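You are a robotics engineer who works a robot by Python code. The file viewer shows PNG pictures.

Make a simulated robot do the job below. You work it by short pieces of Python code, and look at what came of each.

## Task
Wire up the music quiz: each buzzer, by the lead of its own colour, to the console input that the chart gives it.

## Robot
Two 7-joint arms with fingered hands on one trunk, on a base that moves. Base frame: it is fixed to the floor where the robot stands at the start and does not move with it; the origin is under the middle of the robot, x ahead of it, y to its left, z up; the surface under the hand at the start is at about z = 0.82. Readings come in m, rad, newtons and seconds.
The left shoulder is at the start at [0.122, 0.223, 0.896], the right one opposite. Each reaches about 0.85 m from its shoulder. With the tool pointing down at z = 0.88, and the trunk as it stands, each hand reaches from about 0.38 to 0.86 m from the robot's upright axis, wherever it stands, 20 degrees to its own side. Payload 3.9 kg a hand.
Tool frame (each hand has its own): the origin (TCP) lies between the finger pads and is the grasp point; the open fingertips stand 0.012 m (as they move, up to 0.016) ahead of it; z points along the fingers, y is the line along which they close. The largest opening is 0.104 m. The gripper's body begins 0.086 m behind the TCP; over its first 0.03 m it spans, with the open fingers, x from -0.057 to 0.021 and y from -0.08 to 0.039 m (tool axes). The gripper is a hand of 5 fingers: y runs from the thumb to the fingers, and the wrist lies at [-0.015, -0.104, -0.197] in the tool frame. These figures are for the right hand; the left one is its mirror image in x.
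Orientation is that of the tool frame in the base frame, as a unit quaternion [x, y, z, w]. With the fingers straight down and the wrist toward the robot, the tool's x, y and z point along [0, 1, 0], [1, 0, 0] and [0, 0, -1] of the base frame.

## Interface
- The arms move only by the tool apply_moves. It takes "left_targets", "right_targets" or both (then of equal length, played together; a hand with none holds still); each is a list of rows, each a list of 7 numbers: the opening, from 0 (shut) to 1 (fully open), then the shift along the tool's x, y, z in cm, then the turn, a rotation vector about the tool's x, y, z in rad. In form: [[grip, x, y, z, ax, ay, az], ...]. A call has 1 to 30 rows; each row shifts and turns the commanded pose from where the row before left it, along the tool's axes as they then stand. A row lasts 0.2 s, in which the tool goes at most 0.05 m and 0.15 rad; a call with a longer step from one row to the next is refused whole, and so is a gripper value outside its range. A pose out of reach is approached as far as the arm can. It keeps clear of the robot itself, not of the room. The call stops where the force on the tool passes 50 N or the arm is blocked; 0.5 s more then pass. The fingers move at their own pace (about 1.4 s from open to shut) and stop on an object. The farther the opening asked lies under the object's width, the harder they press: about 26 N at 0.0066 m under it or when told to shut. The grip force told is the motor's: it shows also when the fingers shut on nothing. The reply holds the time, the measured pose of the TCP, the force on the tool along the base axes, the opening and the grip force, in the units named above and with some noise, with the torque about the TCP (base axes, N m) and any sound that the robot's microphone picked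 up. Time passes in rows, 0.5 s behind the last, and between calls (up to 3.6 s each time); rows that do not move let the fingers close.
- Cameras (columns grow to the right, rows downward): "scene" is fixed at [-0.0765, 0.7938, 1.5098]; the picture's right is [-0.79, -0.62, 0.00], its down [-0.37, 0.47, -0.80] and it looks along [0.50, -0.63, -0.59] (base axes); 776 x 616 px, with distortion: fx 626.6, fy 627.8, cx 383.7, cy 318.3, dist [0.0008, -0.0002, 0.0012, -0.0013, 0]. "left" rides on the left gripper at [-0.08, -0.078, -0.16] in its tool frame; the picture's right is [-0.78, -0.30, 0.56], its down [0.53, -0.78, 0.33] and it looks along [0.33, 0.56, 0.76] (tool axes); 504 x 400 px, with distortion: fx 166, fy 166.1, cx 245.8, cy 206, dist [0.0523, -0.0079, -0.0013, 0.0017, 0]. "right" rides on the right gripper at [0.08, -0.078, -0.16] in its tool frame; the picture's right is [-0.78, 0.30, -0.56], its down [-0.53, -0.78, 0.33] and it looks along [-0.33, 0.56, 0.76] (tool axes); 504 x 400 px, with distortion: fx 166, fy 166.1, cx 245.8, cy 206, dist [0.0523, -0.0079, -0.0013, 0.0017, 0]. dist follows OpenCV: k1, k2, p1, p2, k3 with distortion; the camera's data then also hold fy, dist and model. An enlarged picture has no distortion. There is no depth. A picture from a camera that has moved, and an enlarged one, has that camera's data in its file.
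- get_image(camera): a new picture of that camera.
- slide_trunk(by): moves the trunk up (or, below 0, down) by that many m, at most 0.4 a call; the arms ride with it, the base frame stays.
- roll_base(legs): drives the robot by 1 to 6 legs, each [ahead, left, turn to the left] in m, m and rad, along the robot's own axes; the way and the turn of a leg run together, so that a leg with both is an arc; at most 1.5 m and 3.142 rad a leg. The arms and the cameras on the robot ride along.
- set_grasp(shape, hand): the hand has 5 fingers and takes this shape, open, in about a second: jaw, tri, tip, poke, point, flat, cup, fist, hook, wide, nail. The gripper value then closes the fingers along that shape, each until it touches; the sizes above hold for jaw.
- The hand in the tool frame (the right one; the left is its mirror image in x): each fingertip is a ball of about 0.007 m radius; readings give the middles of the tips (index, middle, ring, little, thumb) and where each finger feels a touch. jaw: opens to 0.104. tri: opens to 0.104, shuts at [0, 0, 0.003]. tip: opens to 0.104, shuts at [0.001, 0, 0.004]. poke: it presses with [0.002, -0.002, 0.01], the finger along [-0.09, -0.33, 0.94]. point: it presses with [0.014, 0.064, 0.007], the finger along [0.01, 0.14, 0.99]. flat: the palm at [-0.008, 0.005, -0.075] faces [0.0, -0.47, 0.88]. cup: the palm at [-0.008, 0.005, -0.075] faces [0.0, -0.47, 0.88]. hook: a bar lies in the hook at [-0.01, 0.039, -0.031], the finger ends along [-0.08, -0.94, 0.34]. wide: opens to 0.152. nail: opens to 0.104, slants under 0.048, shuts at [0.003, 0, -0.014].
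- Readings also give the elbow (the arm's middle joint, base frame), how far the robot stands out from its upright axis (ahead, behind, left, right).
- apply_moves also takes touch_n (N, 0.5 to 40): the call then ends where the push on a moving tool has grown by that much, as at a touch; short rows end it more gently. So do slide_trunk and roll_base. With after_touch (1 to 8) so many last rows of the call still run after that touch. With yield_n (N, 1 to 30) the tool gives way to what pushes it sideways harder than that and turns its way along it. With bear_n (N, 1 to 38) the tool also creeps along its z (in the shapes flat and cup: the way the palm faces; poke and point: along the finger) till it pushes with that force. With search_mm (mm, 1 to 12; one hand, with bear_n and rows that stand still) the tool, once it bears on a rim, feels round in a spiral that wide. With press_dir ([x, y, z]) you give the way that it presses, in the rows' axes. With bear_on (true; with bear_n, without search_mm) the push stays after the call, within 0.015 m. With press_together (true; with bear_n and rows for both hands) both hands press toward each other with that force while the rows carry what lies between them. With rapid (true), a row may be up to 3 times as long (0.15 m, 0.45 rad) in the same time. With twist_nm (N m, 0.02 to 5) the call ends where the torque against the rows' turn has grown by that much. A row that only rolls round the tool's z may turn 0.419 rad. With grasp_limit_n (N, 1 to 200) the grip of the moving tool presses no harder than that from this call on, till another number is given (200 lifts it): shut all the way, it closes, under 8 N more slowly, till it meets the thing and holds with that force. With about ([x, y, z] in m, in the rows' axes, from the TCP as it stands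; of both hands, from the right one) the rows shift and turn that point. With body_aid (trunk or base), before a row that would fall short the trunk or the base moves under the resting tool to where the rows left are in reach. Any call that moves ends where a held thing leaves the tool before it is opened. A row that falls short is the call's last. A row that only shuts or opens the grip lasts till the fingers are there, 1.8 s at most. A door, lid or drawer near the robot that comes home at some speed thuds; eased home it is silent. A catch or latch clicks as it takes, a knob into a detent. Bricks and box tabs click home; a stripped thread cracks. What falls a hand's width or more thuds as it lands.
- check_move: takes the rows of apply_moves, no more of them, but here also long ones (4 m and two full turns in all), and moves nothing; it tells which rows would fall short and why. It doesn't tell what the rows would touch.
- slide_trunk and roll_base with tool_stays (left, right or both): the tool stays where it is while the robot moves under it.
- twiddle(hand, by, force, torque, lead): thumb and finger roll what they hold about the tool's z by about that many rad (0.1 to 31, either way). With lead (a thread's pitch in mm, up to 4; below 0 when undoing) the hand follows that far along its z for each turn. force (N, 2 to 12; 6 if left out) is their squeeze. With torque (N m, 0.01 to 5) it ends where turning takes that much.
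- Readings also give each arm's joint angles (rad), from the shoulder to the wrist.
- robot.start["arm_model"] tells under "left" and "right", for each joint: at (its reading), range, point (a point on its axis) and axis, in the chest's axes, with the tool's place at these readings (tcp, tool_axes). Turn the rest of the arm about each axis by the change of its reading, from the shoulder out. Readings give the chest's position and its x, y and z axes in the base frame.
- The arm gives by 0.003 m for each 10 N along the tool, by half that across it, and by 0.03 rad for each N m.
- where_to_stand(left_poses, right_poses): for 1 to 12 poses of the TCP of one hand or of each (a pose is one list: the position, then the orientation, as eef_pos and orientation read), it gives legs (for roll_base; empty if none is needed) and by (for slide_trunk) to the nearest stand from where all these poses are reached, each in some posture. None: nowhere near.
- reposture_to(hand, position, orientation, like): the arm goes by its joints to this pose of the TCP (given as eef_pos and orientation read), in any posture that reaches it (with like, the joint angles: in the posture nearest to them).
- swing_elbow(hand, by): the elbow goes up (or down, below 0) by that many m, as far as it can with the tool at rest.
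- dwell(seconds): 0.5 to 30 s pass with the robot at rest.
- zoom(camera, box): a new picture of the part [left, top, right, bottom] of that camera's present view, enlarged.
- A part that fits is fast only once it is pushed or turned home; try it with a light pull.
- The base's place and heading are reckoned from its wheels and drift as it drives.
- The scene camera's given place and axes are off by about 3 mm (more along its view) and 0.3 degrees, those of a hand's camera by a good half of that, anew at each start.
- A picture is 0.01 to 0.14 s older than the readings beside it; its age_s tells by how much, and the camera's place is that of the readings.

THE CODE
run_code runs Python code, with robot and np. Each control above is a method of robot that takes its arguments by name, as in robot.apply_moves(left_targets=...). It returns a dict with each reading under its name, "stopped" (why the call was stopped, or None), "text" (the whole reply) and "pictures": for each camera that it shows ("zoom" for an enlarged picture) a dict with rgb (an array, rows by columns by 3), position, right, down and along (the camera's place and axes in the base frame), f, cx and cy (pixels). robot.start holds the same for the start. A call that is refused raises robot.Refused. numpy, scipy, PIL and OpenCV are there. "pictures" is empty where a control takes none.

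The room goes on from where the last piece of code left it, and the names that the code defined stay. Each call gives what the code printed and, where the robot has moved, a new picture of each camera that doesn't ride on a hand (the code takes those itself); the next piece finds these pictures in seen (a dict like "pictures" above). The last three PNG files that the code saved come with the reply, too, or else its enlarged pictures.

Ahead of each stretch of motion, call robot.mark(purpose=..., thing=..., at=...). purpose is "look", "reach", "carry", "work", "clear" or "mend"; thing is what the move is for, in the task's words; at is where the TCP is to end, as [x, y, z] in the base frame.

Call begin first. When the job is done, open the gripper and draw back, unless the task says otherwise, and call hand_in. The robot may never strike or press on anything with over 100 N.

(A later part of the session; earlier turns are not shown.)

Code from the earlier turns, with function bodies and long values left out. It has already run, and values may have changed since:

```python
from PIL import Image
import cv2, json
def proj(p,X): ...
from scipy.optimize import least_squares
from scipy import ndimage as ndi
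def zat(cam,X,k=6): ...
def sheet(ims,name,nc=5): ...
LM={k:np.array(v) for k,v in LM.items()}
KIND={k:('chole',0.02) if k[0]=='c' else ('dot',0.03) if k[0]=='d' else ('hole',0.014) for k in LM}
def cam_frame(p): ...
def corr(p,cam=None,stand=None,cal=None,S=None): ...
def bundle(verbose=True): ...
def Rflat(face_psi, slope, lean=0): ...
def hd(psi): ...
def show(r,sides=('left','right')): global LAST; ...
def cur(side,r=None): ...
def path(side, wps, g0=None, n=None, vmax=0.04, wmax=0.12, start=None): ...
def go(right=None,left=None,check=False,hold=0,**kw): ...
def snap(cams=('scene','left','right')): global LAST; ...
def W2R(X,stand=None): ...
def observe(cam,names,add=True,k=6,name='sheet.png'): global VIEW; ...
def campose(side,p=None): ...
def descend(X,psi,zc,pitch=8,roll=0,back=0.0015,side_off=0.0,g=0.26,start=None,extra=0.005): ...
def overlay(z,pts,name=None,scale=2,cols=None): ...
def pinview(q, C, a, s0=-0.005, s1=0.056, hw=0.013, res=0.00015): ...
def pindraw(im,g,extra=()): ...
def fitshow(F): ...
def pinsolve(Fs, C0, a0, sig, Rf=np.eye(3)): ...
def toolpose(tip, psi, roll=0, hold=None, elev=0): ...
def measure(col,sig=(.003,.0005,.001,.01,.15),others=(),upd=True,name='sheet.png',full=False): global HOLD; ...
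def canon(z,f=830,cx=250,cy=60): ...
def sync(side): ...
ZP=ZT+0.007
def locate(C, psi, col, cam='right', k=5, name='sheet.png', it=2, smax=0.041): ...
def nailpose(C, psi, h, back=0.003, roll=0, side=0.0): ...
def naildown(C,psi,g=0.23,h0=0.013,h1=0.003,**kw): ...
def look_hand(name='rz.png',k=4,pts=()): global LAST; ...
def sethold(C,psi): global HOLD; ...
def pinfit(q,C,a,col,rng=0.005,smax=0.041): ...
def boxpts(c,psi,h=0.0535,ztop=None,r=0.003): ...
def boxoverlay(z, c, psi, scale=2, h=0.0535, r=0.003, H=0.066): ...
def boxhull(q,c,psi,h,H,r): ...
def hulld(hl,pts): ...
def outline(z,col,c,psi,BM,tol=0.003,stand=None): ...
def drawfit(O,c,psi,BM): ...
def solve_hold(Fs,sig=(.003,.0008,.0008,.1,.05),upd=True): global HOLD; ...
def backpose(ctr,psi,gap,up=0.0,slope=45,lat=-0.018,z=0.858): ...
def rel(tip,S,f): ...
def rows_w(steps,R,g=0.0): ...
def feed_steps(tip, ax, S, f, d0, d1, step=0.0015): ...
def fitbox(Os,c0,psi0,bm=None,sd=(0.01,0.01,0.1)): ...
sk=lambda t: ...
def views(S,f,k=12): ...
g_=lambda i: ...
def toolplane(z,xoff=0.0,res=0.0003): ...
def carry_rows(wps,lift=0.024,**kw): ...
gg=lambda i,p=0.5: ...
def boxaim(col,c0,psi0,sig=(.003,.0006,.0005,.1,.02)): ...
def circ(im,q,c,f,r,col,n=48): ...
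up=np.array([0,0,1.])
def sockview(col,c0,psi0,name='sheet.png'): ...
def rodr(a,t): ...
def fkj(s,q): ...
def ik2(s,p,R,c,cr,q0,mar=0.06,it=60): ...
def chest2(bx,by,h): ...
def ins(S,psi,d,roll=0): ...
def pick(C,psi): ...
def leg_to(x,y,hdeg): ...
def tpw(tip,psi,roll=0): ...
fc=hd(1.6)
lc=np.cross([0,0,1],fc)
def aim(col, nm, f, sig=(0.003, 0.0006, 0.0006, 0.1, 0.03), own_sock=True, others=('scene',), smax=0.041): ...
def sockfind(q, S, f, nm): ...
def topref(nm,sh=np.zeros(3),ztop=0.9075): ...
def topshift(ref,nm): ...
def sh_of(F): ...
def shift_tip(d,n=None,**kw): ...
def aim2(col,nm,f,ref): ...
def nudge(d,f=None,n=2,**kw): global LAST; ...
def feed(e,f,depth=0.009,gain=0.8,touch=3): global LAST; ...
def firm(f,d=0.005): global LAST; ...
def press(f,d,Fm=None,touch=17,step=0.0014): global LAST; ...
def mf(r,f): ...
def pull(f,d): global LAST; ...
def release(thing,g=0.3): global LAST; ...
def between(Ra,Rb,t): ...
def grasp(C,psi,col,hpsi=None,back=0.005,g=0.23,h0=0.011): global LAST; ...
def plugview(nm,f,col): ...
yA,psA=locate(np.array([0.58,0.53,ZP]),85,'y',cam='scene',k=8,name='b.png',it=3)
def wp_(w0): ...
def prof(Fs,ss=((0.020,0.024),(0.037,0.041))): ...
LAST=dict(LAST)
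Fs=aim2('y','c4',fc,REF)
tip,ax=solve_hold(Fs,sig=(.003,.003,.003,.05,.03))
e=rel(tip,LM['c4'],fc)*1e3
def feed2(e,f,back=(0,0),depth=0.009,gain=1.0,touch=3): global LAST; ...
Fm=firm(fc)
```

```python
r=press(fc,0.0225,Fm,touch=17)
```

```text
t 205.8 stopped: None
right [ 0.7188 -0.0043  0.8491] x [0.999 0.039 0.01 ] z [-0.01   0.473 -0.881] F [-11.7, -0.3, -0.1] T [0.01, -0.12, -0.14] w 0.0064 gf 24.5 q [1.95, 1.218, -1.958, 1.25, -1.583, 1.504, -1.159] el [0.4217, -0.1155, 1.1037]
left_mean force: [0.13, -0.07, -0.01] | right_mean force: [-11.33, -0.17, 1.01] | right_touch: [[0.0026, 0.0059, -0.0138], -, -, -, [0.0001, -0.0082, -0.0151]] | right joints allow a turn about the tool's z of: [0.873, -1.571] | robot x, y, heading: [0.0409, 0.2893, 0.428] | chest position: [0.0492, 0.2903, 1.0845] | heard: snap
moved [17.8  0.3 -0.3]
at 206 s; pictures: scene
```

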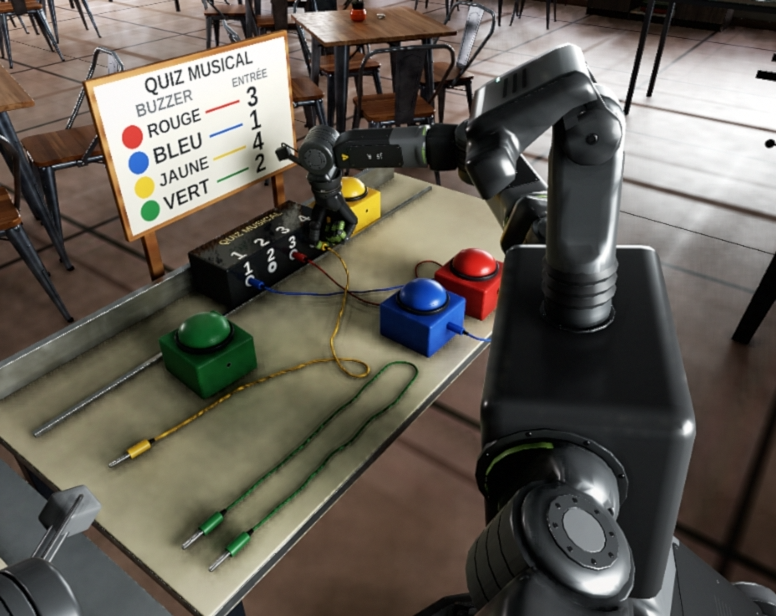

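```python
r=pull(fc,0.0093)
snap();yA,psA=locate(yA,psA,'y',cam='scene',k=8,name='b.png',it=3)
```

```text
t 207.1 stopped: None
right [ 0.7154 -0.0036  0.8481] x [0.999 0.043 0.011] z [-0.011  0.477 -0.879] F [3.1, -1.2, 1.0] T [0.0, 0.05, 0.0] w 0.0071 gf 23.7 q [1.955, 1.234, -1.955, 1.279, -1.592, 1.508, -1.147] el [0.4181, -0.1198, 1.1045]
left_mean force: [0.13, 0.14, 0.2] | right_mean force: [3.25, -1.59, 0.82] | right_touch: [[0.0036, 0.0046, -0.0137], -, -, -, [0.0021, -0.0082, -0.0148]] | right joints allow a turn about the tool's z of: [0.873, -1.571] | robot x, y, heading: [0.041, 0.2892, 0.428] | chest position: [0.0532, 0.2905, 1.0842]
moved [-3.1  0.3 -0.8] force [ 3.2 -1.7  0.8]
plug [0.5738 0.5354 0.8278] 84.1 last fit 0.05 0.4 15.02
at 207 s; pictures: scene, b.png
```

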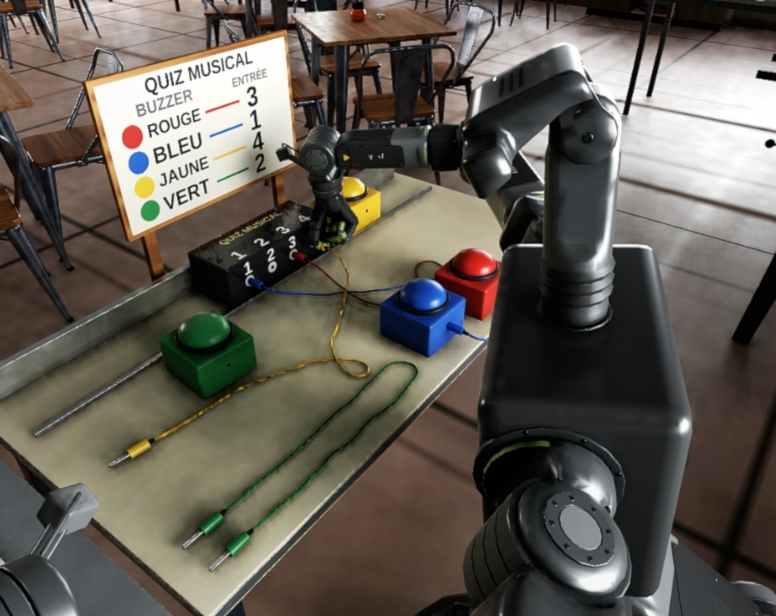

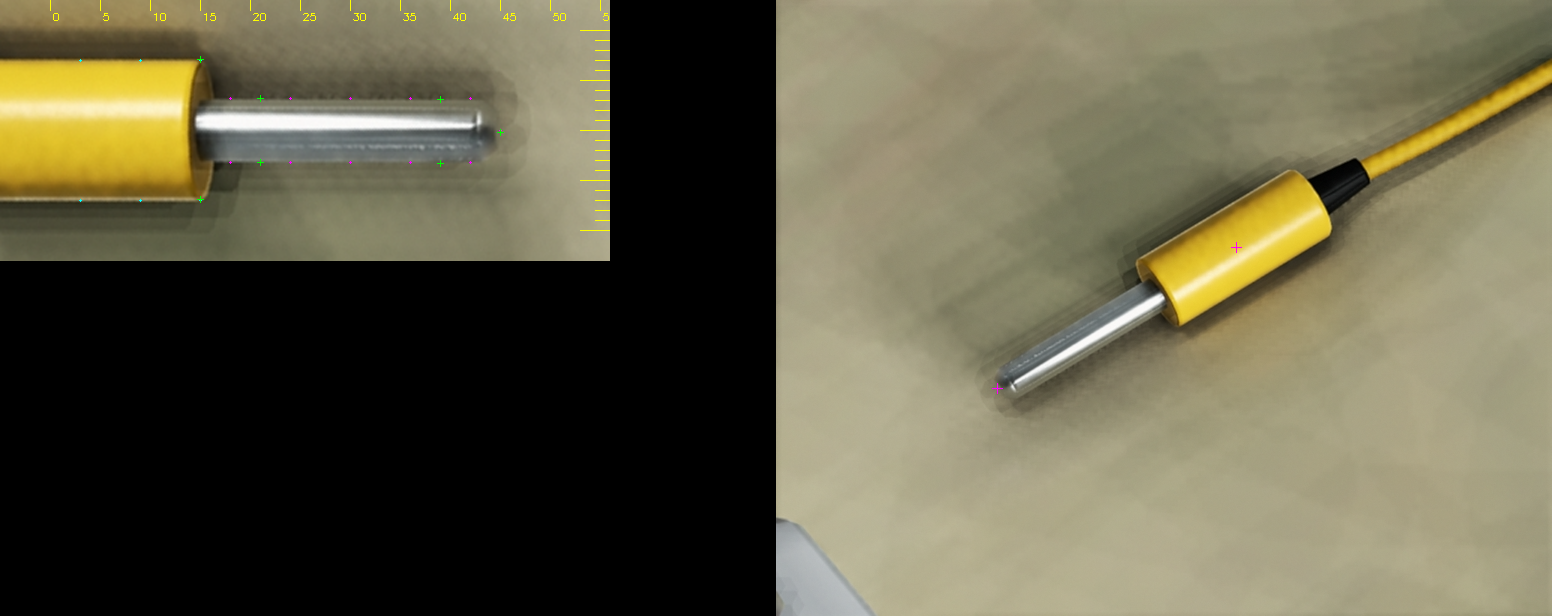

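```python
T0,R0=sync('right');w0=(T0-R0[:,2]*0.03-R0[:,0]*0.01,R0,0.3)
yA2=yA+[0.0024,-0.0021,0];psA=84.3
pa,Ra=nailpose(yA2,psA,0.055)
def wp_(w0): return [w0,(np.array([0.645,0.03,0.945]),between(R0,Ra,0.15),0.27),(np.array([0.555,0.34,0.965]),between(R0,Ra,0.65),0.23),(pa+[-0.003,-0.025,0.035],between(R0,Ra,0.96),0.23),(pa,Ra,0.23)]
r=go(right=wp_(w0),check=True)
if 'every row is in reach' in r['text']:
    w0=release('yellow lead')
    robot.mark(purpose='reach',thing='yellow lead',at=[float(x) for x in nailpose(yA2,psA,0.006)[0]])
    r=go(right=wp_(w0),hold=1)
    LAST=dict(LAST);sync('right');snap()
    C,psi=locate(yA2,psA,'y',it=3)
    zz=zat('scene',LM['ys'],5);sheet([gg(zz['rgb'],0.7)],'a.png',1)
```

```text
22 rows: every row is in reach
right fingertips at the last pose, as now bent (base frame): [[0.581, 0.531, 0.876], [0.569, 0.519, 0.921], [0.565, 0.503, 0.927], [0.562, 0.491, 0.932], [0.559, 0.531, 0.878]]
t 208.7 stopped: None
left_mean force: [-0.01, -0.21, 0.07] | right_mean force: [1.31, -0.5, 0.36] | right joints allow a turn about the tool's z of: [0.873, -1.571] | robot x, y, heading: [0.0408, 0.2893, 0.428] | chest position: [0.0523, 0.2913, 1.0842]
t 214.3 stopped: None
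right [0.5738 0.528  0.8635] x [0.11  0.994 0.003] z [-0.003  0.003 -1.   ] F [0.2, -0.1, -0.3] T [0.03, 0.01, -0.03] w 0.0247 gf 0.1 q [1.908, 0.091, -1.913, 1.403, -1.939, 1.466, -1.239] el [0.4768, 0.2284, 1.1367]
right joints allow a turn about the tool's z of: [1.222, -1.396] | robot x, y, heading: [0.0409, 0.2893, 0.428] | chest position: [0.0525, 0.2938, 1.083]
plug [0.5782 0.533  0.8278] 83.9 last fit -0.0 -0.11 15.03
at 214 s; pictures: scene, sheet.png, a.png
```

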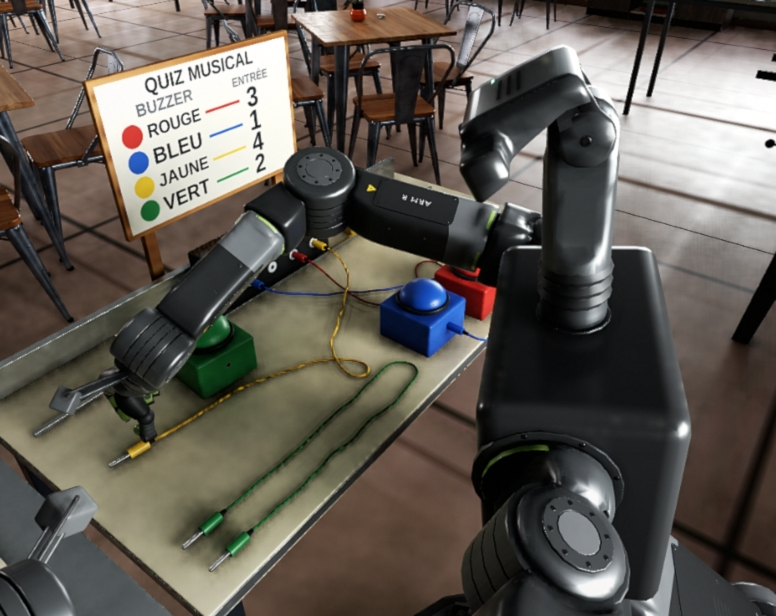

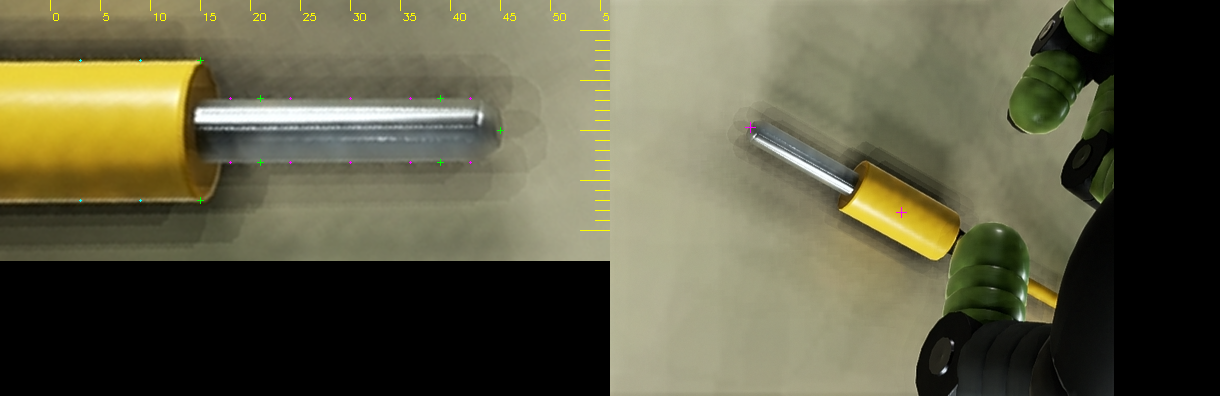

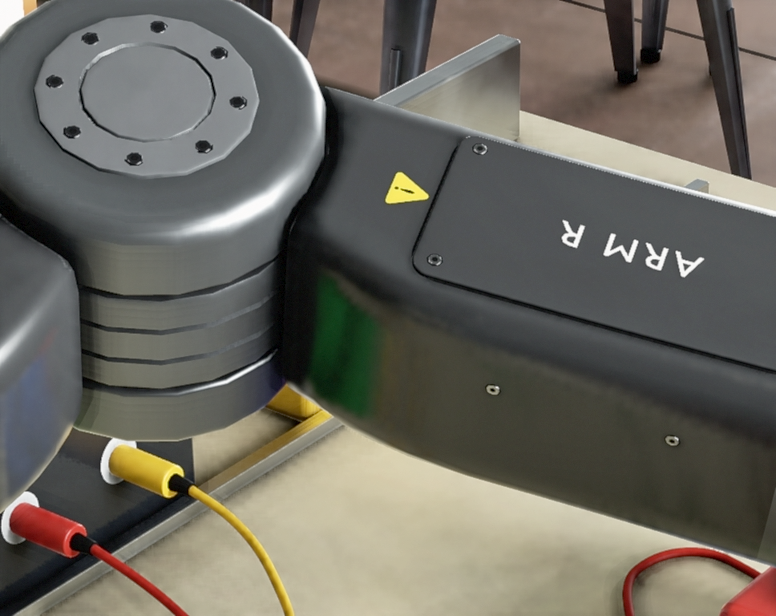

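```python
res=grasp(C,psi,'y')
if res is not None:
    T0,R0=sync('right');fy=hd(1.6)
    pe,Re=tpw(LM['ys']-fy*0.05,1.6,28);print(pe)
    W=[(T0+[0,0,0.02],R0,0),(np.array([0.545,0.46,0.925]),between(R0,Re,0.12),0),(np.array([0.54,0.24,0.97]),between(R0,Re,0.45),0),(np.array([0.575,-0.08,0.945]),between(R0,Re,0.9),0),(pe+[-0.012,0.005,0.022],Re,0),(pe,Re,0)]
    print(len(path('right',W,vmax=0.038,wmax=0.09)))
    r=go(right=W,check=True,vmax=0.038,wmax=0.09)
```

```text
aim [0.5745 0.5259 0.8175]
t 218.5 stopped: stopped in row 15 (right hand): the force on the tool changed by as much as was asked; the commanded pose now lies on the row's line, as far along as the tool got
right [0.5736 0.5269 0.8136] x [0.099 0.995 0.001] z [-0.001  0.001 -1.   ] F [-0.1, -0.1, 2.4] T [0.05, -0.03, -0.01] w 0.0239 gf 0.1 q [1.827, 0.079, -1.965, 1.393, -2.007, 1.41, -1.192] el [0.4815, 0.2325, 1.1146]
right_touch: [[0.0053, 0.0154, -0.0067], -, -, -, -] | right joints allow a turn about the tool's z of: [1.222, -1.396] | robot x, y, heading: [0.0409, 0.2892, 0.428] | chest position: [0.0523, 0.2937, 1.083] | stopped in row 15 (right hand): the force on the tool changed by as much as was asked; the commanded pose now lies on the row's line, as far along as the tool got
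t 220.8 stopped: None
right [0.5726 0.5271 0.8122] x [0.099 0.995 0.   ] z [ 0.  0. -1.] F [0.0, -0.1, 3.3] T [0.04, -0.05, -0.03] w 0.0098 gf 5.1 q [1.827, 0.079, -1.965, 1.396, -2.009, 1.41, -1.189] el [0.4845, 0.2346, 1.1133]
left_mean force: [0.19, -0.19, -0.02] | right_mean force: [-0.48, -0.35, 2.85] | right_touch: [[0.0049, 0.009, -0.0129], -, -, -, [0.0032, -0.0084, -0.014]] | right joints allow a turn about the tool's z of: [1.222, -1.396] | robot x, y, heading: [0.0408, 0.2892, 0.428] | chest position: [0.0521, 0.2936, 1.0831]
[0.5728 0.5253 0.8123] [0.0044, 0.0109, -0.0144] [0.0029, -0.0139, -0.0141]
plug [0.5747 0.5329 0.8278] 86.3 last fit 0.05 0.06 14.89
hold (array([ 0.0079, -0.0023, -0.0155]), array([ 0.9993, -0.0361,  0.0049])) tip [ 0.0529 -0.0039 -0.0152]
[ 0.641  -0.1871  0.8462]
28
28 rows: every row is in reach
right fingertips at the last pose, as now bent (base frame): [[0.645, -0.203, 0.856], [0.632, -0.21, 0.901], [0.616, -0.21, 0.909], [0.605, -0.213, 0.914], [0.644, -0.181, 0.869]]
at 221 s; pictures: scene, sheet.png
```

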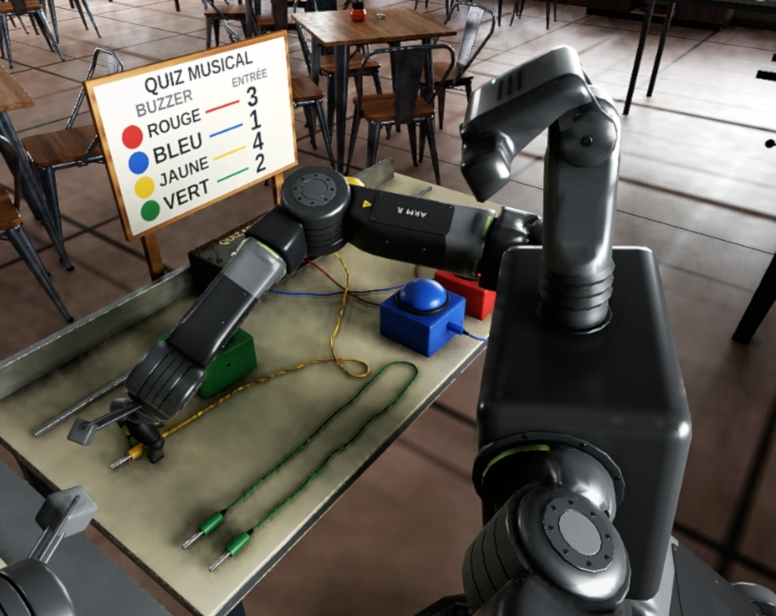

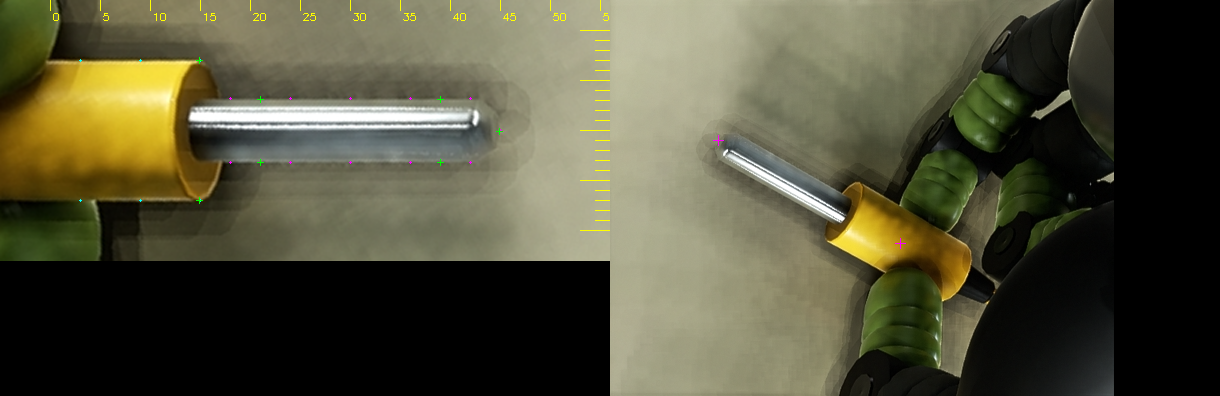

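```python
robot.mark(purpose='carry',thing='yellow lead',at=[float(x) for x in pe+fy*0.045])
r=go(right=W,vmax=0.037,wmax=0.09,hold=1,grasp_limit_n=6.5)
LAST=dict(LAST);sync('right')
print(KIND)
Fs=aim('y','ys',fy);prof(Fs)
```

```text
t 227.7 stopped: None
right [ 0.6411 -0.1866  0.8508] x [ 1.    -0.01  -0.017] z [-0.01   0.466 -0.885] F [0.4, -0.2, -0.5] T [-0.01, 0.03, -0.03] w 0.0077 gf 7.3 q [1.976, 1.607, -1.829, 1.262, -1.745, 1.609, -1.48] el [0.3235, -0.1909, 1.0736]
right_touch: [[0.0039, 0.0049, -0.0136], -, -, -, [0.0031, -0.008, -0.0142]] | right joints allow a turn about the tool's z of: [0.873, -1.222] | robot x, y, heading: [0.0409, 0.2892, 0.428] | chest position: [0.0534, 0.2905, 1.0802]
{'c1': ('chole', 0.02), 'c2': ('chole', 0.02), 'c3': ('chole', 0.02), 'c4': ('chole', 0.02), 'ys': ('hole', 0.014), 'gs': ('hole', 0.014), 'bs': ('hole', 0.014), 'rs': ('hole', 0.014), 'dR': ('dot', 0.03), 'dB': ('dot', 0.03), 'dY': ('dot', 0.03), 'dG': ('dot', 0.03)}
right socket shift mm [ 1.2 -0.4  0.1]
right t0 1.5 k 2.98 sb 16.89 n [-0.   -1.   -0.02]
scene socket shift mm [-0.2 -0.4  0.3]
scene t0 -0.85 k 2.64 sb nan n [ 0.   -0.54  0.84]
at 228 s; pictures: scene, sheet.png, prof.png
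```

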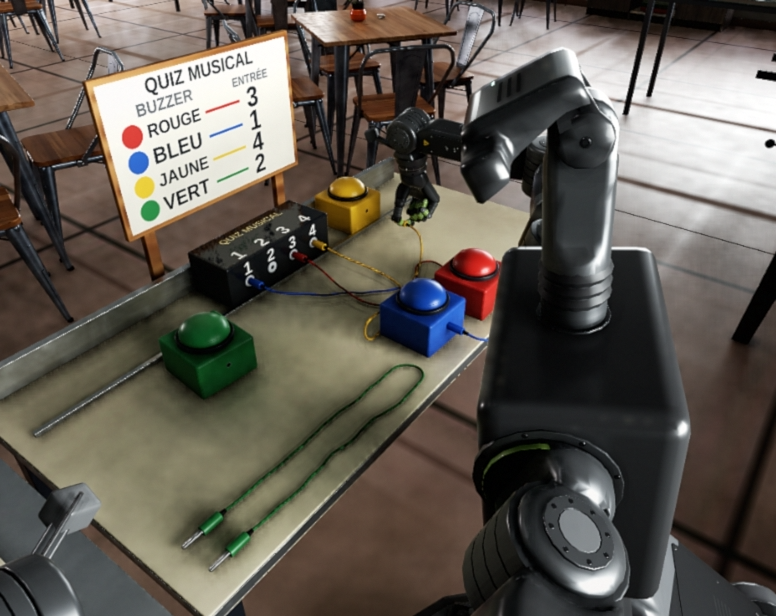

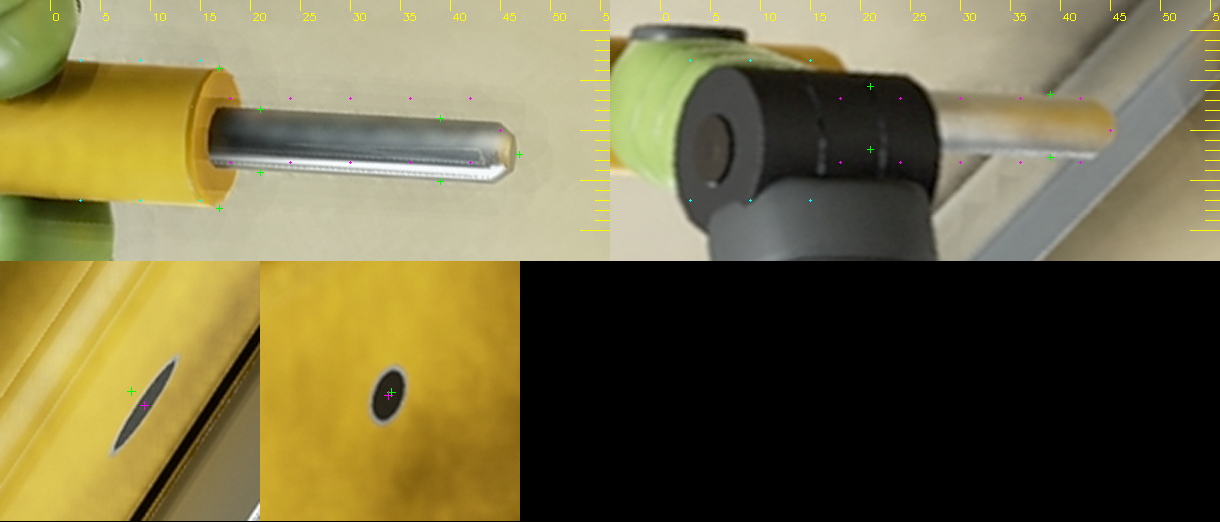

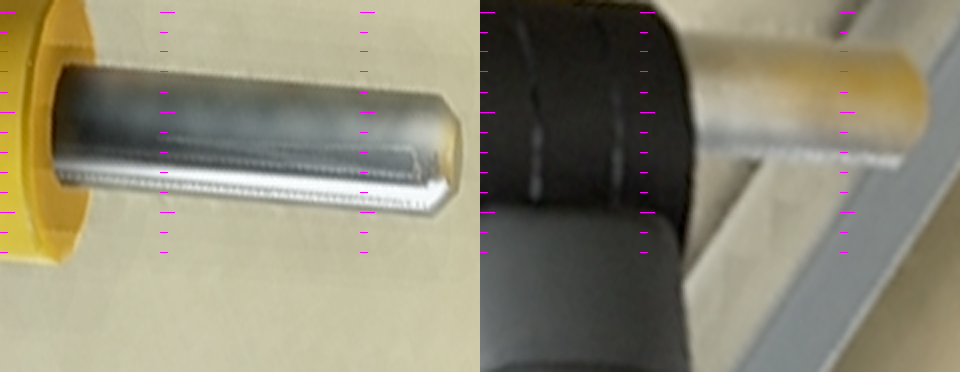

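```python
Fs[0].update(t0=0.00135,k=0.058)
tip,ax=solve_hold(Fs,sig=(.003,.003,.003,.06,.05))
print(rel(tip,LM['ys'],fy)*1e3, LM['ys'],LM['dY'])
z=zat('right',W2R(LM['ys']+fy*0.03+up*0.03),1.7)
zs=zat('scene',np.array([0.48,0.03,0.84]),3.5)
sheet([gg(z['rgb'],0.8),gg(zs['rgb'],0.7)],'a.png',2)
```

```text
hold [ 0.0091 -0.0015 -0.0133] [ 0.9994  0.0077 -0.0346] tip(tool) [ 0.054  -0.0012 -0.0148] tip(world) [ 0.6975 -0.1944  0.8628] yaw,elev [-1.9  0.7]
[-49.9977  -2.8455   1.9134] [ 0.7474 -0.1902  0.8608] [0.89   0.2512 1.037 ]
at 228 s; pictures: a.png
```

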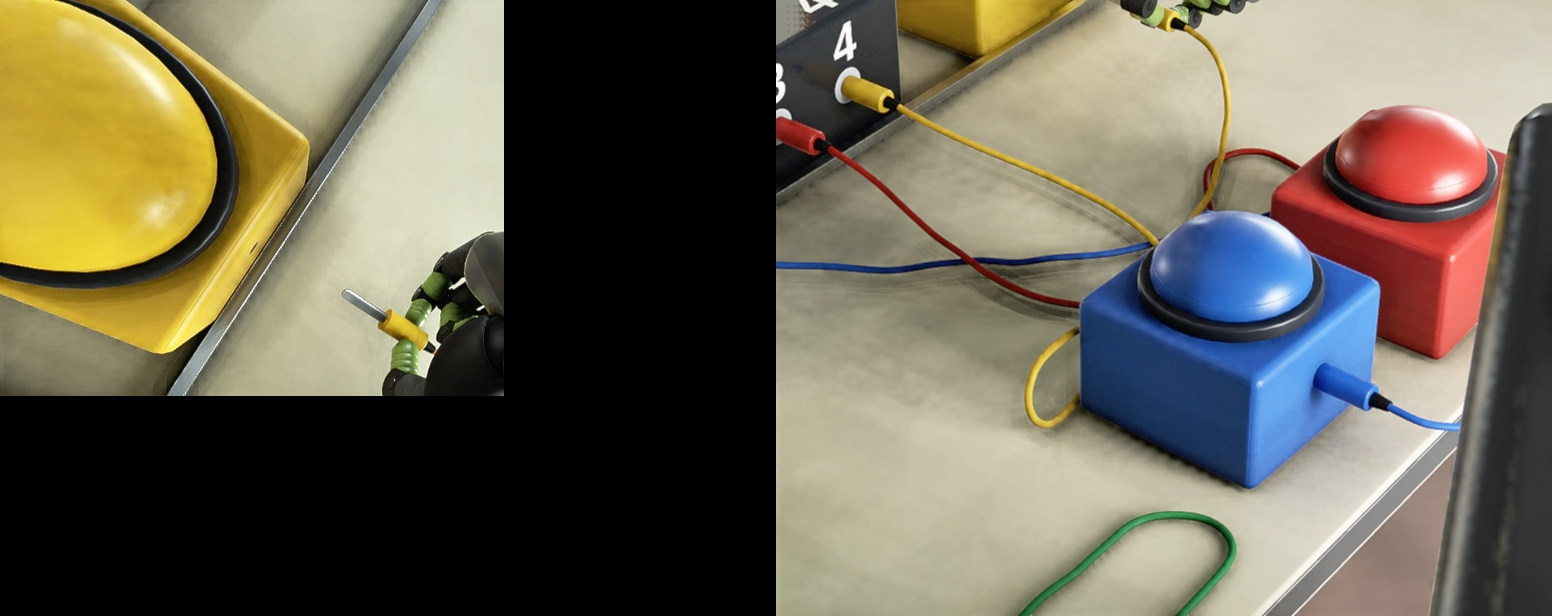

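```python
def ringref(S,f,sh=np.zeros(3),ztop=0.893):
    l=np.cross([0,0,1],f);c=np.r_[S[:2],ztop]+f*0.032;z=zat('right',W2R(c),1.3);q=corr(z);q['position']=q['position']+sh
    res=0.0002;U,V=np.meshgrid(np.arange(-0.062,0.062,res),np.arange(-0.034,0.030,res))
    W=c+U[...,None]*l+V[...,None]*f;uv=proj(q,W.reshape(-1,3)).reshape(U.shape+(2,)).astype(np.float32)
    rgb=cv2.remap(q['rgb'],uv[...,0],uv[...,1],cv2.INTER_LINEAR);ok=cv2.remap(np.ones(q['rgb'].shape[:2],np.float32),uv[...,0],uv[...,1],cv2.INTER_NEAREST)>0.5
    return rgb,ok,q
def ringfit(rgb,ok,col):
    # outer edge of the black ring against the box's top: circle in mm (lateral, along from the face, radius)
    x=ndi.gaussian_filter(rgb.astype(float),(1,1,0));g=(x[...,0]-x[...,2]) if col=='y' else (x[...,1]-(x[...,0]+x[...,2])/2)
    P=[];c=np.array([310.,(0.054-0.032+0.034)/0.0002])
    for a in np.radians(np.arange(-100,101,2)):
        d=np.array([np.sin(a),-np.cos(a)]);s=np.arange(205,262,0.25);px=c[0]+s*d[0];py=c[1]+s*d[1]
        if py.max()>rgb.shape[0]-2 or py.min()<1 or not ok[py.astype(int),px.astype(int)].all(): continue
        v=ndi.map_coordinates(g,[py,px],order=1);dv=np.gradient(ndi.gaussian_filter1d(v,4));i=dv.argmax();P.append([px[i],py[i]])
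    P=np.array(P);s=least_squares(lambda p:np.hypot(*(P-p[:2]).T)-p[2],[c[0],c[1],235],loss='cauchy',f_scale=1.5).x
    im=rgb.copy()
    for p in P: cv2.circle(im,tuple(int(round(v)) for v in p),1,(255,0,255),-1)
    cv2.circle(im,(int(round(s[0])),int(round(s[1]))),int(round(s[2])),(0,255,255),1)
    return np.array([(s[0]-310)*0.2,(s[1]-c[1])*0.2,s[2]*0.2]),im
rgb,ok,q=ringref(LM['ys'],fy,sh_of(Fs[0]));RING,im=ringfit(rgb,ok,'y');print(RING,rel(q['position'],LM['ys'],fy));shS=sh_of(Fs[1])
Image.fromarray(im).save('a.png')
```

```text
[-0.3977  2.0431 46.8257] [-0.0201 -0.004   0.1675]
at 228 s; pictures: a.png
```

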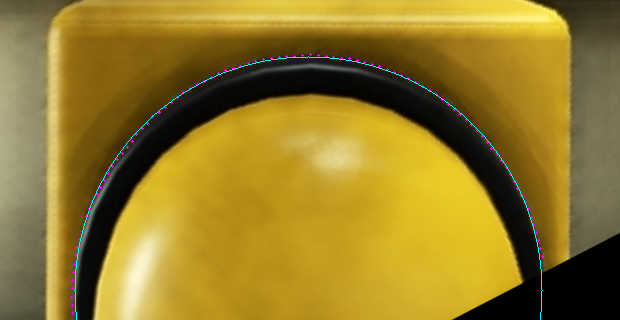

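```python
def aim3(col,nm,f,RING,shS):
    Fs=aim(col,nm,f,own_sock=False);S=LM[nm];l=np.cross([0,0,1],f)
    rgb,ok,q=ringref(S,f);rg,im=ringfit(rgb,ok,col);print('ring',rg,'vs',RING);Image.fromarray(im).save('a.png')
    Fs[0]['q']['position']=Fs[0]['q']['position']-l*(rg[0]-RING[0])*1e-3
    if np.allclose(sh_of(Fs[1]),0): Fs[1]['q']['position']=Fs[1]['q']['position']+shS
    prof(Fs);return Fs
sync('right');p,Rn=tpw(LM['ys']-fy*0.005,1.6,28)
r=go(right=[(p,Rn,0)],vmax=0.011,hold=1);LAST=dict(LAST);sync('right')
Fs=aim3('y','ys',fy,RING,shS)
```

```text
t 229.8 stopped: None
right [ 0.6855 -0.1831  0.848 ] x [ 0.998  0.055 -0.032] z [-0.054  0.468 -0.882] F [-0.5, 0.3, 0.6] T [0.02, -0.03, 0.01] w 0.0077 gf 5.8 q [1.909, 1.426, -1.845, 0.988, -1.667, 1.546, -1.637] el [0.3763, -0.1602, 1.0815]
right_touch: [[0.0037, 0.0046, -0.014], -, -, -, [0.0029, -0.0078, -0.0153]] | right joints allow a turn about the tool's z of: [0.524, -1.222] | robot x, y, heading: [0.0409, 0.2892, 0.428] | chest position: [0.0539, 0.2906, 1.0802]
right t0 -0.25 k -0.11 sb 13.9 n [ 0. -1.  0.]
scene socket shift mm [ 1.2 -1.7  4.1]
scene t0 3.6 k -0.46 sb nan n [ 0.   -0.54  0.84]
ring [-0.53    1.0525 47.3633] vs [-0.3977  2.0431 46.8257]
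at 230 s; pictures: scene, sheet.png, a.png, prof.png
```

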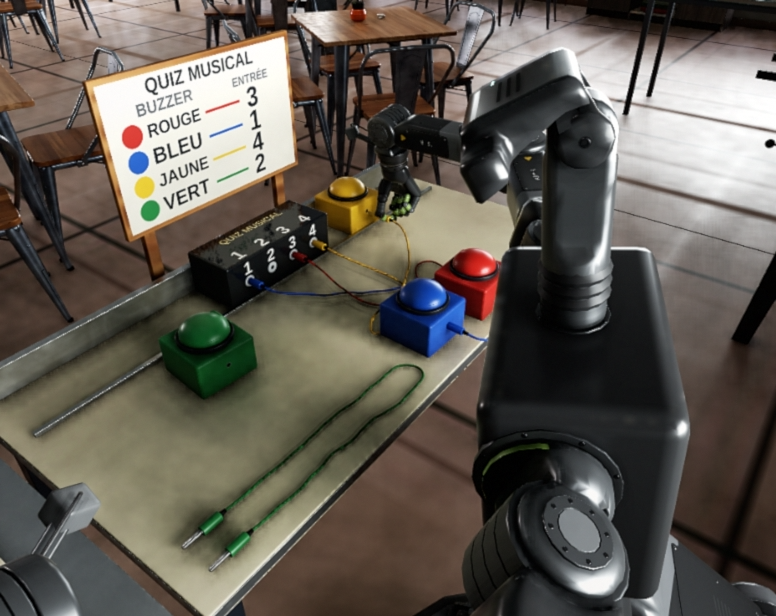

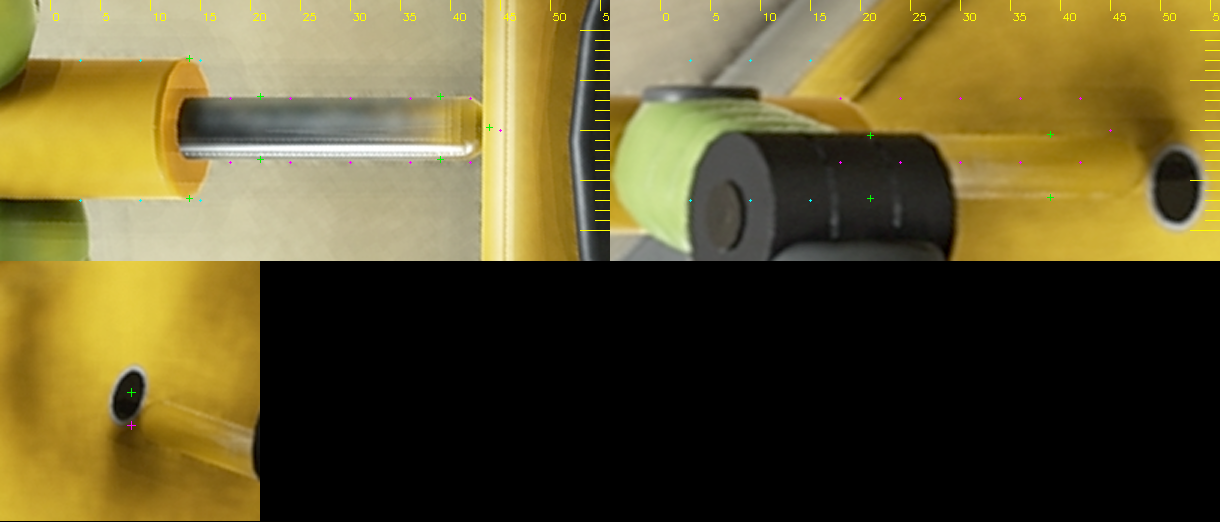

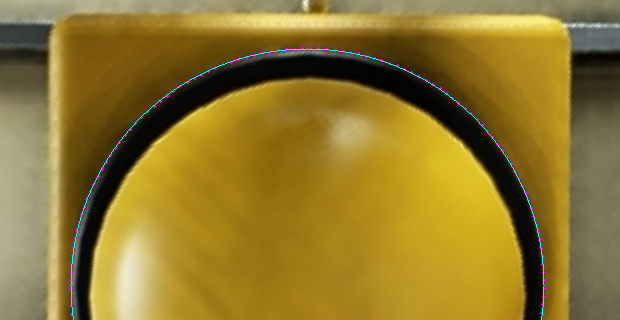

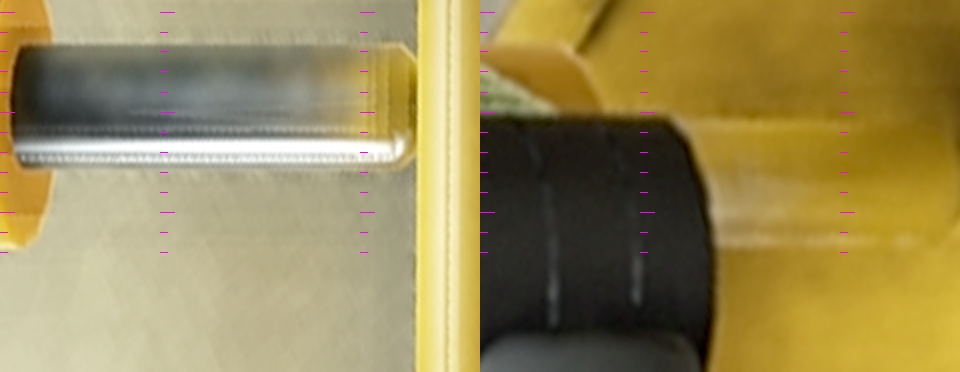

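```python
z=Fs[1]['z'];q=corr(z);q['position']=q['position']+shS
F=pinfit(q,Fs[1]['C'],Fs[1]['a'],'y');F['sd']=0.0004;F['z']=z;F['sb']=np.nan;F['im']=gg(F['im'],0.7);Fs[1]=F;print(F['t0'],F['k'])
sheet([fitshow(F)],'sheet.png',1);prof(Fs)
```

```text
-0.00025000000000002884 -0.00799999999999984
at 230 s; pictures: sheet.png, prof.png
```

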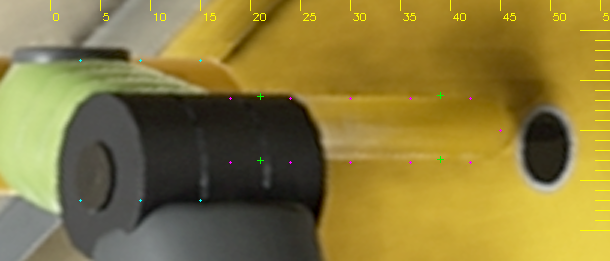

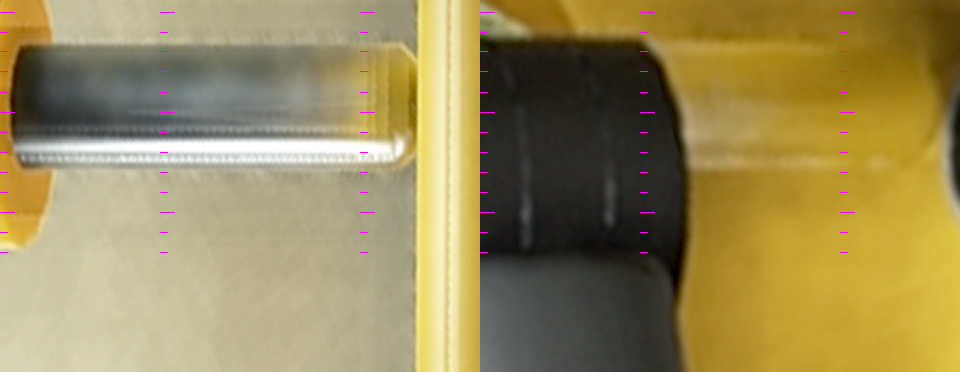

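```python
def shiftF(F,sh): F['C']=F['C']+sh;F['q']['position']=F['q']['position']+sh
Fs[0]['C']=Fs[0]['C']+lc*0.00013;Fs[0].update(t0=-0.0003,k=-0.002)
tip,ax=solve_hold(Fs,sig=(.003,.003,.003,.06,.05))
e=rel(tip,LM['ys'],fy)*1e3;print(e)
```

```text
hold [ 0.008  -0.002  -0.0133] [ 0.9996  0.0094 -0.0267] tip(tool) [ 0.053  -0.0015 -0.0145] tip(world) [ 0.742  -0.1893  0.859 ] yaw,elev [ 1.9 -0.6]
[-5.4018  0.9724 -1.8767]
at 230 s; pictures: none, as the robot has not moved
```

```python
robot.mark(purpose='work',thing='yellow lead',at=[float(x) for x in sync('right')[0]+fy*0.035])
r=feed2(e,fy,gain=1.0)
plugview('ys',fy,'y')
```

```text
t 233.1 stopped: None
right [ 0.7002 -0.1858  0.8494] x [ 0.998  0.053 -0.032] z [-0.053  0.467 -0.883] F [-1.3, 0.7, -0.2] T [-0.03, 0.0, -0.02] w 0.0077 gf 6.4 q [1.89, 1.367, -1.84, 0.888, -1.646, 1.538, -1.676] el [0.3915, -0.1499, 1.0882]
right_touch: [[0.0046, 0.0046, -0.0135], -, -, -, [0.0027, -0.0079, -0.0149]] | right joints allow a turn about the tool's z of: [0.349, -1.222] | robot x, y, heading: [0.0408, 0.2892, 0.428] | chest position: [0.0536, 0.2906, 1.0802]
moved [14.8 -0.3  2.4]
at 233 s; pictures: scene, sheet.png
```

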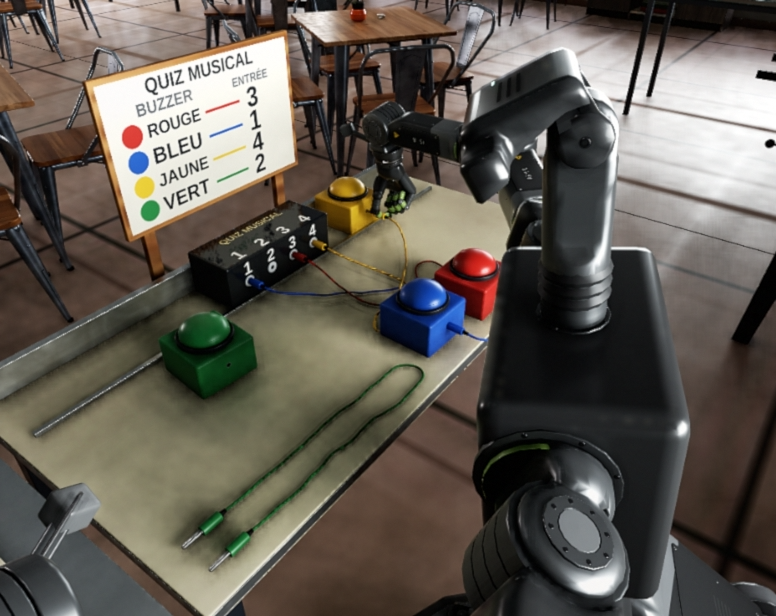

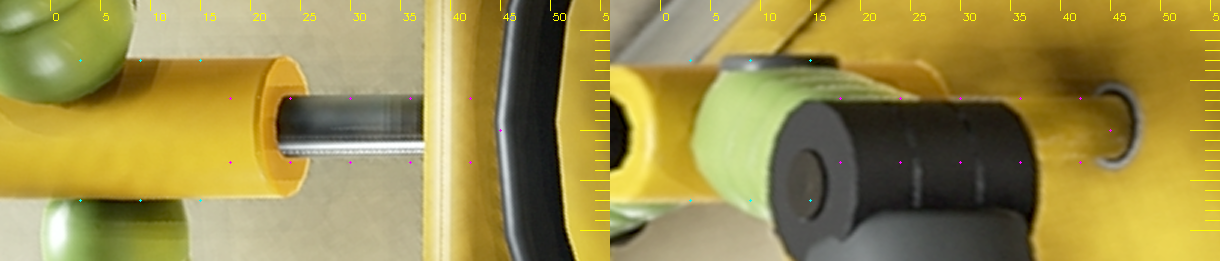

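```python
T,R=sync('right');r=robot.check_move(right_targets=rows_w([fy*0.004]*9,R));print(r['text'])
if 'every row is in reach' in r['text']: Fm=firm(fy)
```

```text
every row is in reach
right fingertips at the last pose, as now bent (base frame): [[0.741, -0.199, 0.856], [0.73, -0.21, 0.902], [0.714, -0.212, 0.909], [0.702, -0.214, 0.915], [0.739, -0.178, 0.869]]
t 234.9 stopped: None
right [ 0.7028 -0.1857  0.8483] x [ 0.998  0.051 -0.031] z [-0.051  0.467 -0.883] F [-5.1, 0.2, 0.1] T [0.0, -0.06, -0.05] w 0.0073 gf 23.9 q [1.88, 1.351, -1.84, 0.859, -1.639, 1.531, -1.688] el [0.3941, -0.1457, 1.0848]
left_mean force: [0.15, 0.22, -0.02] | right_mean force: [-4.16, 0.56, 0.09] | right_touch: [[0.0033, 0.0054, -0.0141], -, -, -, [0.0039, -0.0077, -0.0157]] | right joints allow a turn about the tool's z of: [0.349, -1.222] | robot x, y, heading: [0.0408, 0.2893, 0.428] | chest position: [0.0531, 0.2907, 1.0802]
moved [ 2.5 -0.8 -1. ] force (in,left,up) [-4.1  0.7  0.1]
at 235 s; pictures: scene
```

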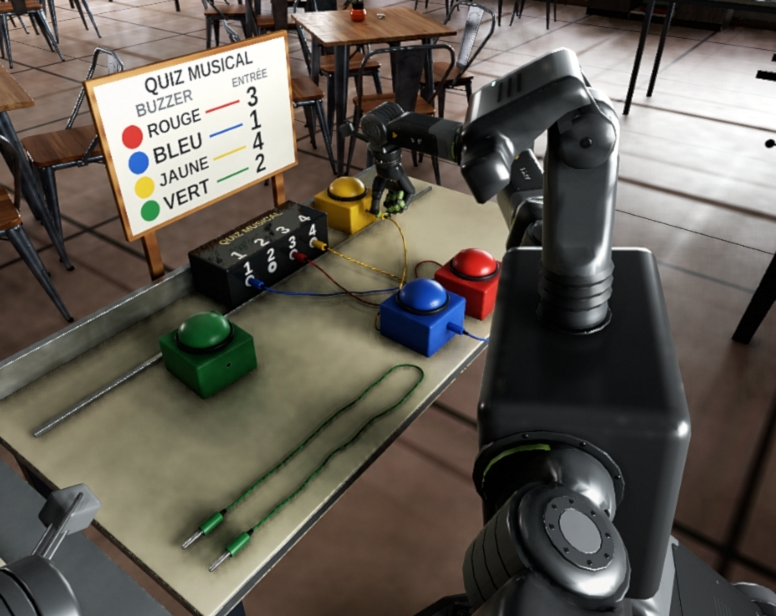

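```python
r=press(fy,0.0255,Fm,touch=16)
```

```text
t 239.3 stopped: None
right [ 0.7245 -0.1852  0.8488] x [ 0.998  0.047 -0.032] z [-0.05   0.467 -0.883] F [-17.1, 2.1, -0.8] T [-0.01, -0.17, -0.2] w 0.0064 gf 23.9 q [1.826, 1.232, -1.829, 0.654, -1.593, 1.517, -1.77] el [0.422, -0.1186, 1.0866]
left_mean force: [0.4, 0.56, 0.17] | right_mean force: [-17.32, 2.11, -0.31] | right_touch: [[0.0026, 0.0052, -0.0137], -, -, -, [0.0013, -0.0079, -0.0152]] | right joints allow a turn about the tool's z of: [0.175, -1.047] | robot x, y, heading: [0.0407, 0.2893, 0.427] | chest position: [0.0496, 0.2906, 1.0807] | heard: snap
moved [22.9  1.9  0.2]
at 239 s; pictures: scene
```

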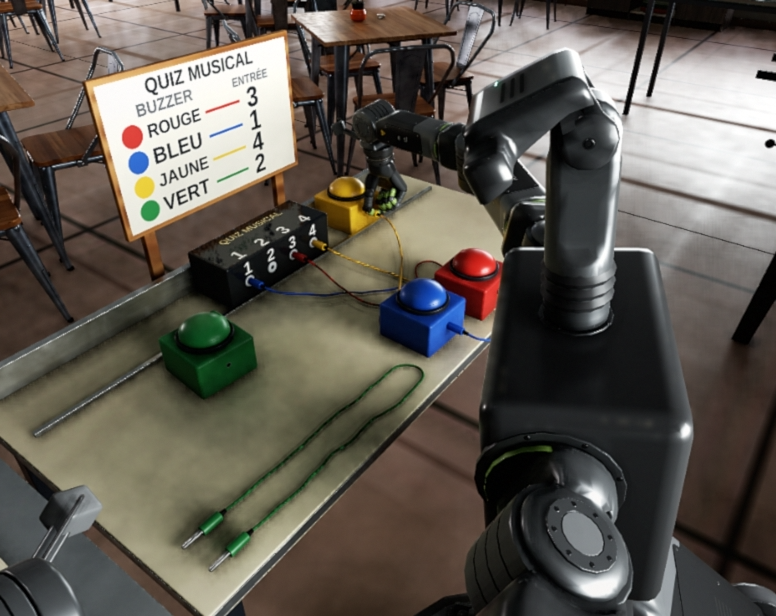

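```python
r=pull(fy,0.0135)
plugview('ys',fy,'y')
gB,pgB=locate(np.array([0.345,0.550,ZP]),91.5,'g',cam='scene',k=8,name='a.png',it=3)
gA,pgA=locate(np.array([0.394,0.551,ZP]),91.5,'g',cam='scene',k=8,name=None,it=3)
```

```text
t 240.8 stopped: None
right [ 0.718  -0.183   0.8503] x [ 0.998  0.052 -0.026] z [-0.047  0.467 -0.883] F [5.3, -1.3, 1.2] T [0.01, 0.08, 0.02] w 0.0067 gf 23.8 q [1.85, 1.286, -1.827, 0.756, -1.616, 1.52, -1.728] el [0.4109, -0.1321, 1.0877]
left_mean force: [0.11, 0.46, 0.19] | right_mean force: [4.88, -0.35, 0.43] | right_touch: [[0.0044, 0.0047, -0.0146], -, -, -, [0.0027, -0.0074, -0.0158]] | right joints allow a turn about the tool's z of: [0.175, -1.222] | robot x, y, heading: [0.041, 0.2892, 0.428] | chest position: [0.055, 0.2907, 1.0814]
moved [-6.8  1.7  0.8] force [ 4.9 -0.5  0.4]
plug [0.3451 0.5494 0.8278] 91.9 last fit -0.1 -0.11 14.95
plug [0.3948 0.5512 0.8278] 91.5 last fit -0.05 -0.11 14.96
at 241 s; pictures: scene, sheet.png, a.png
```

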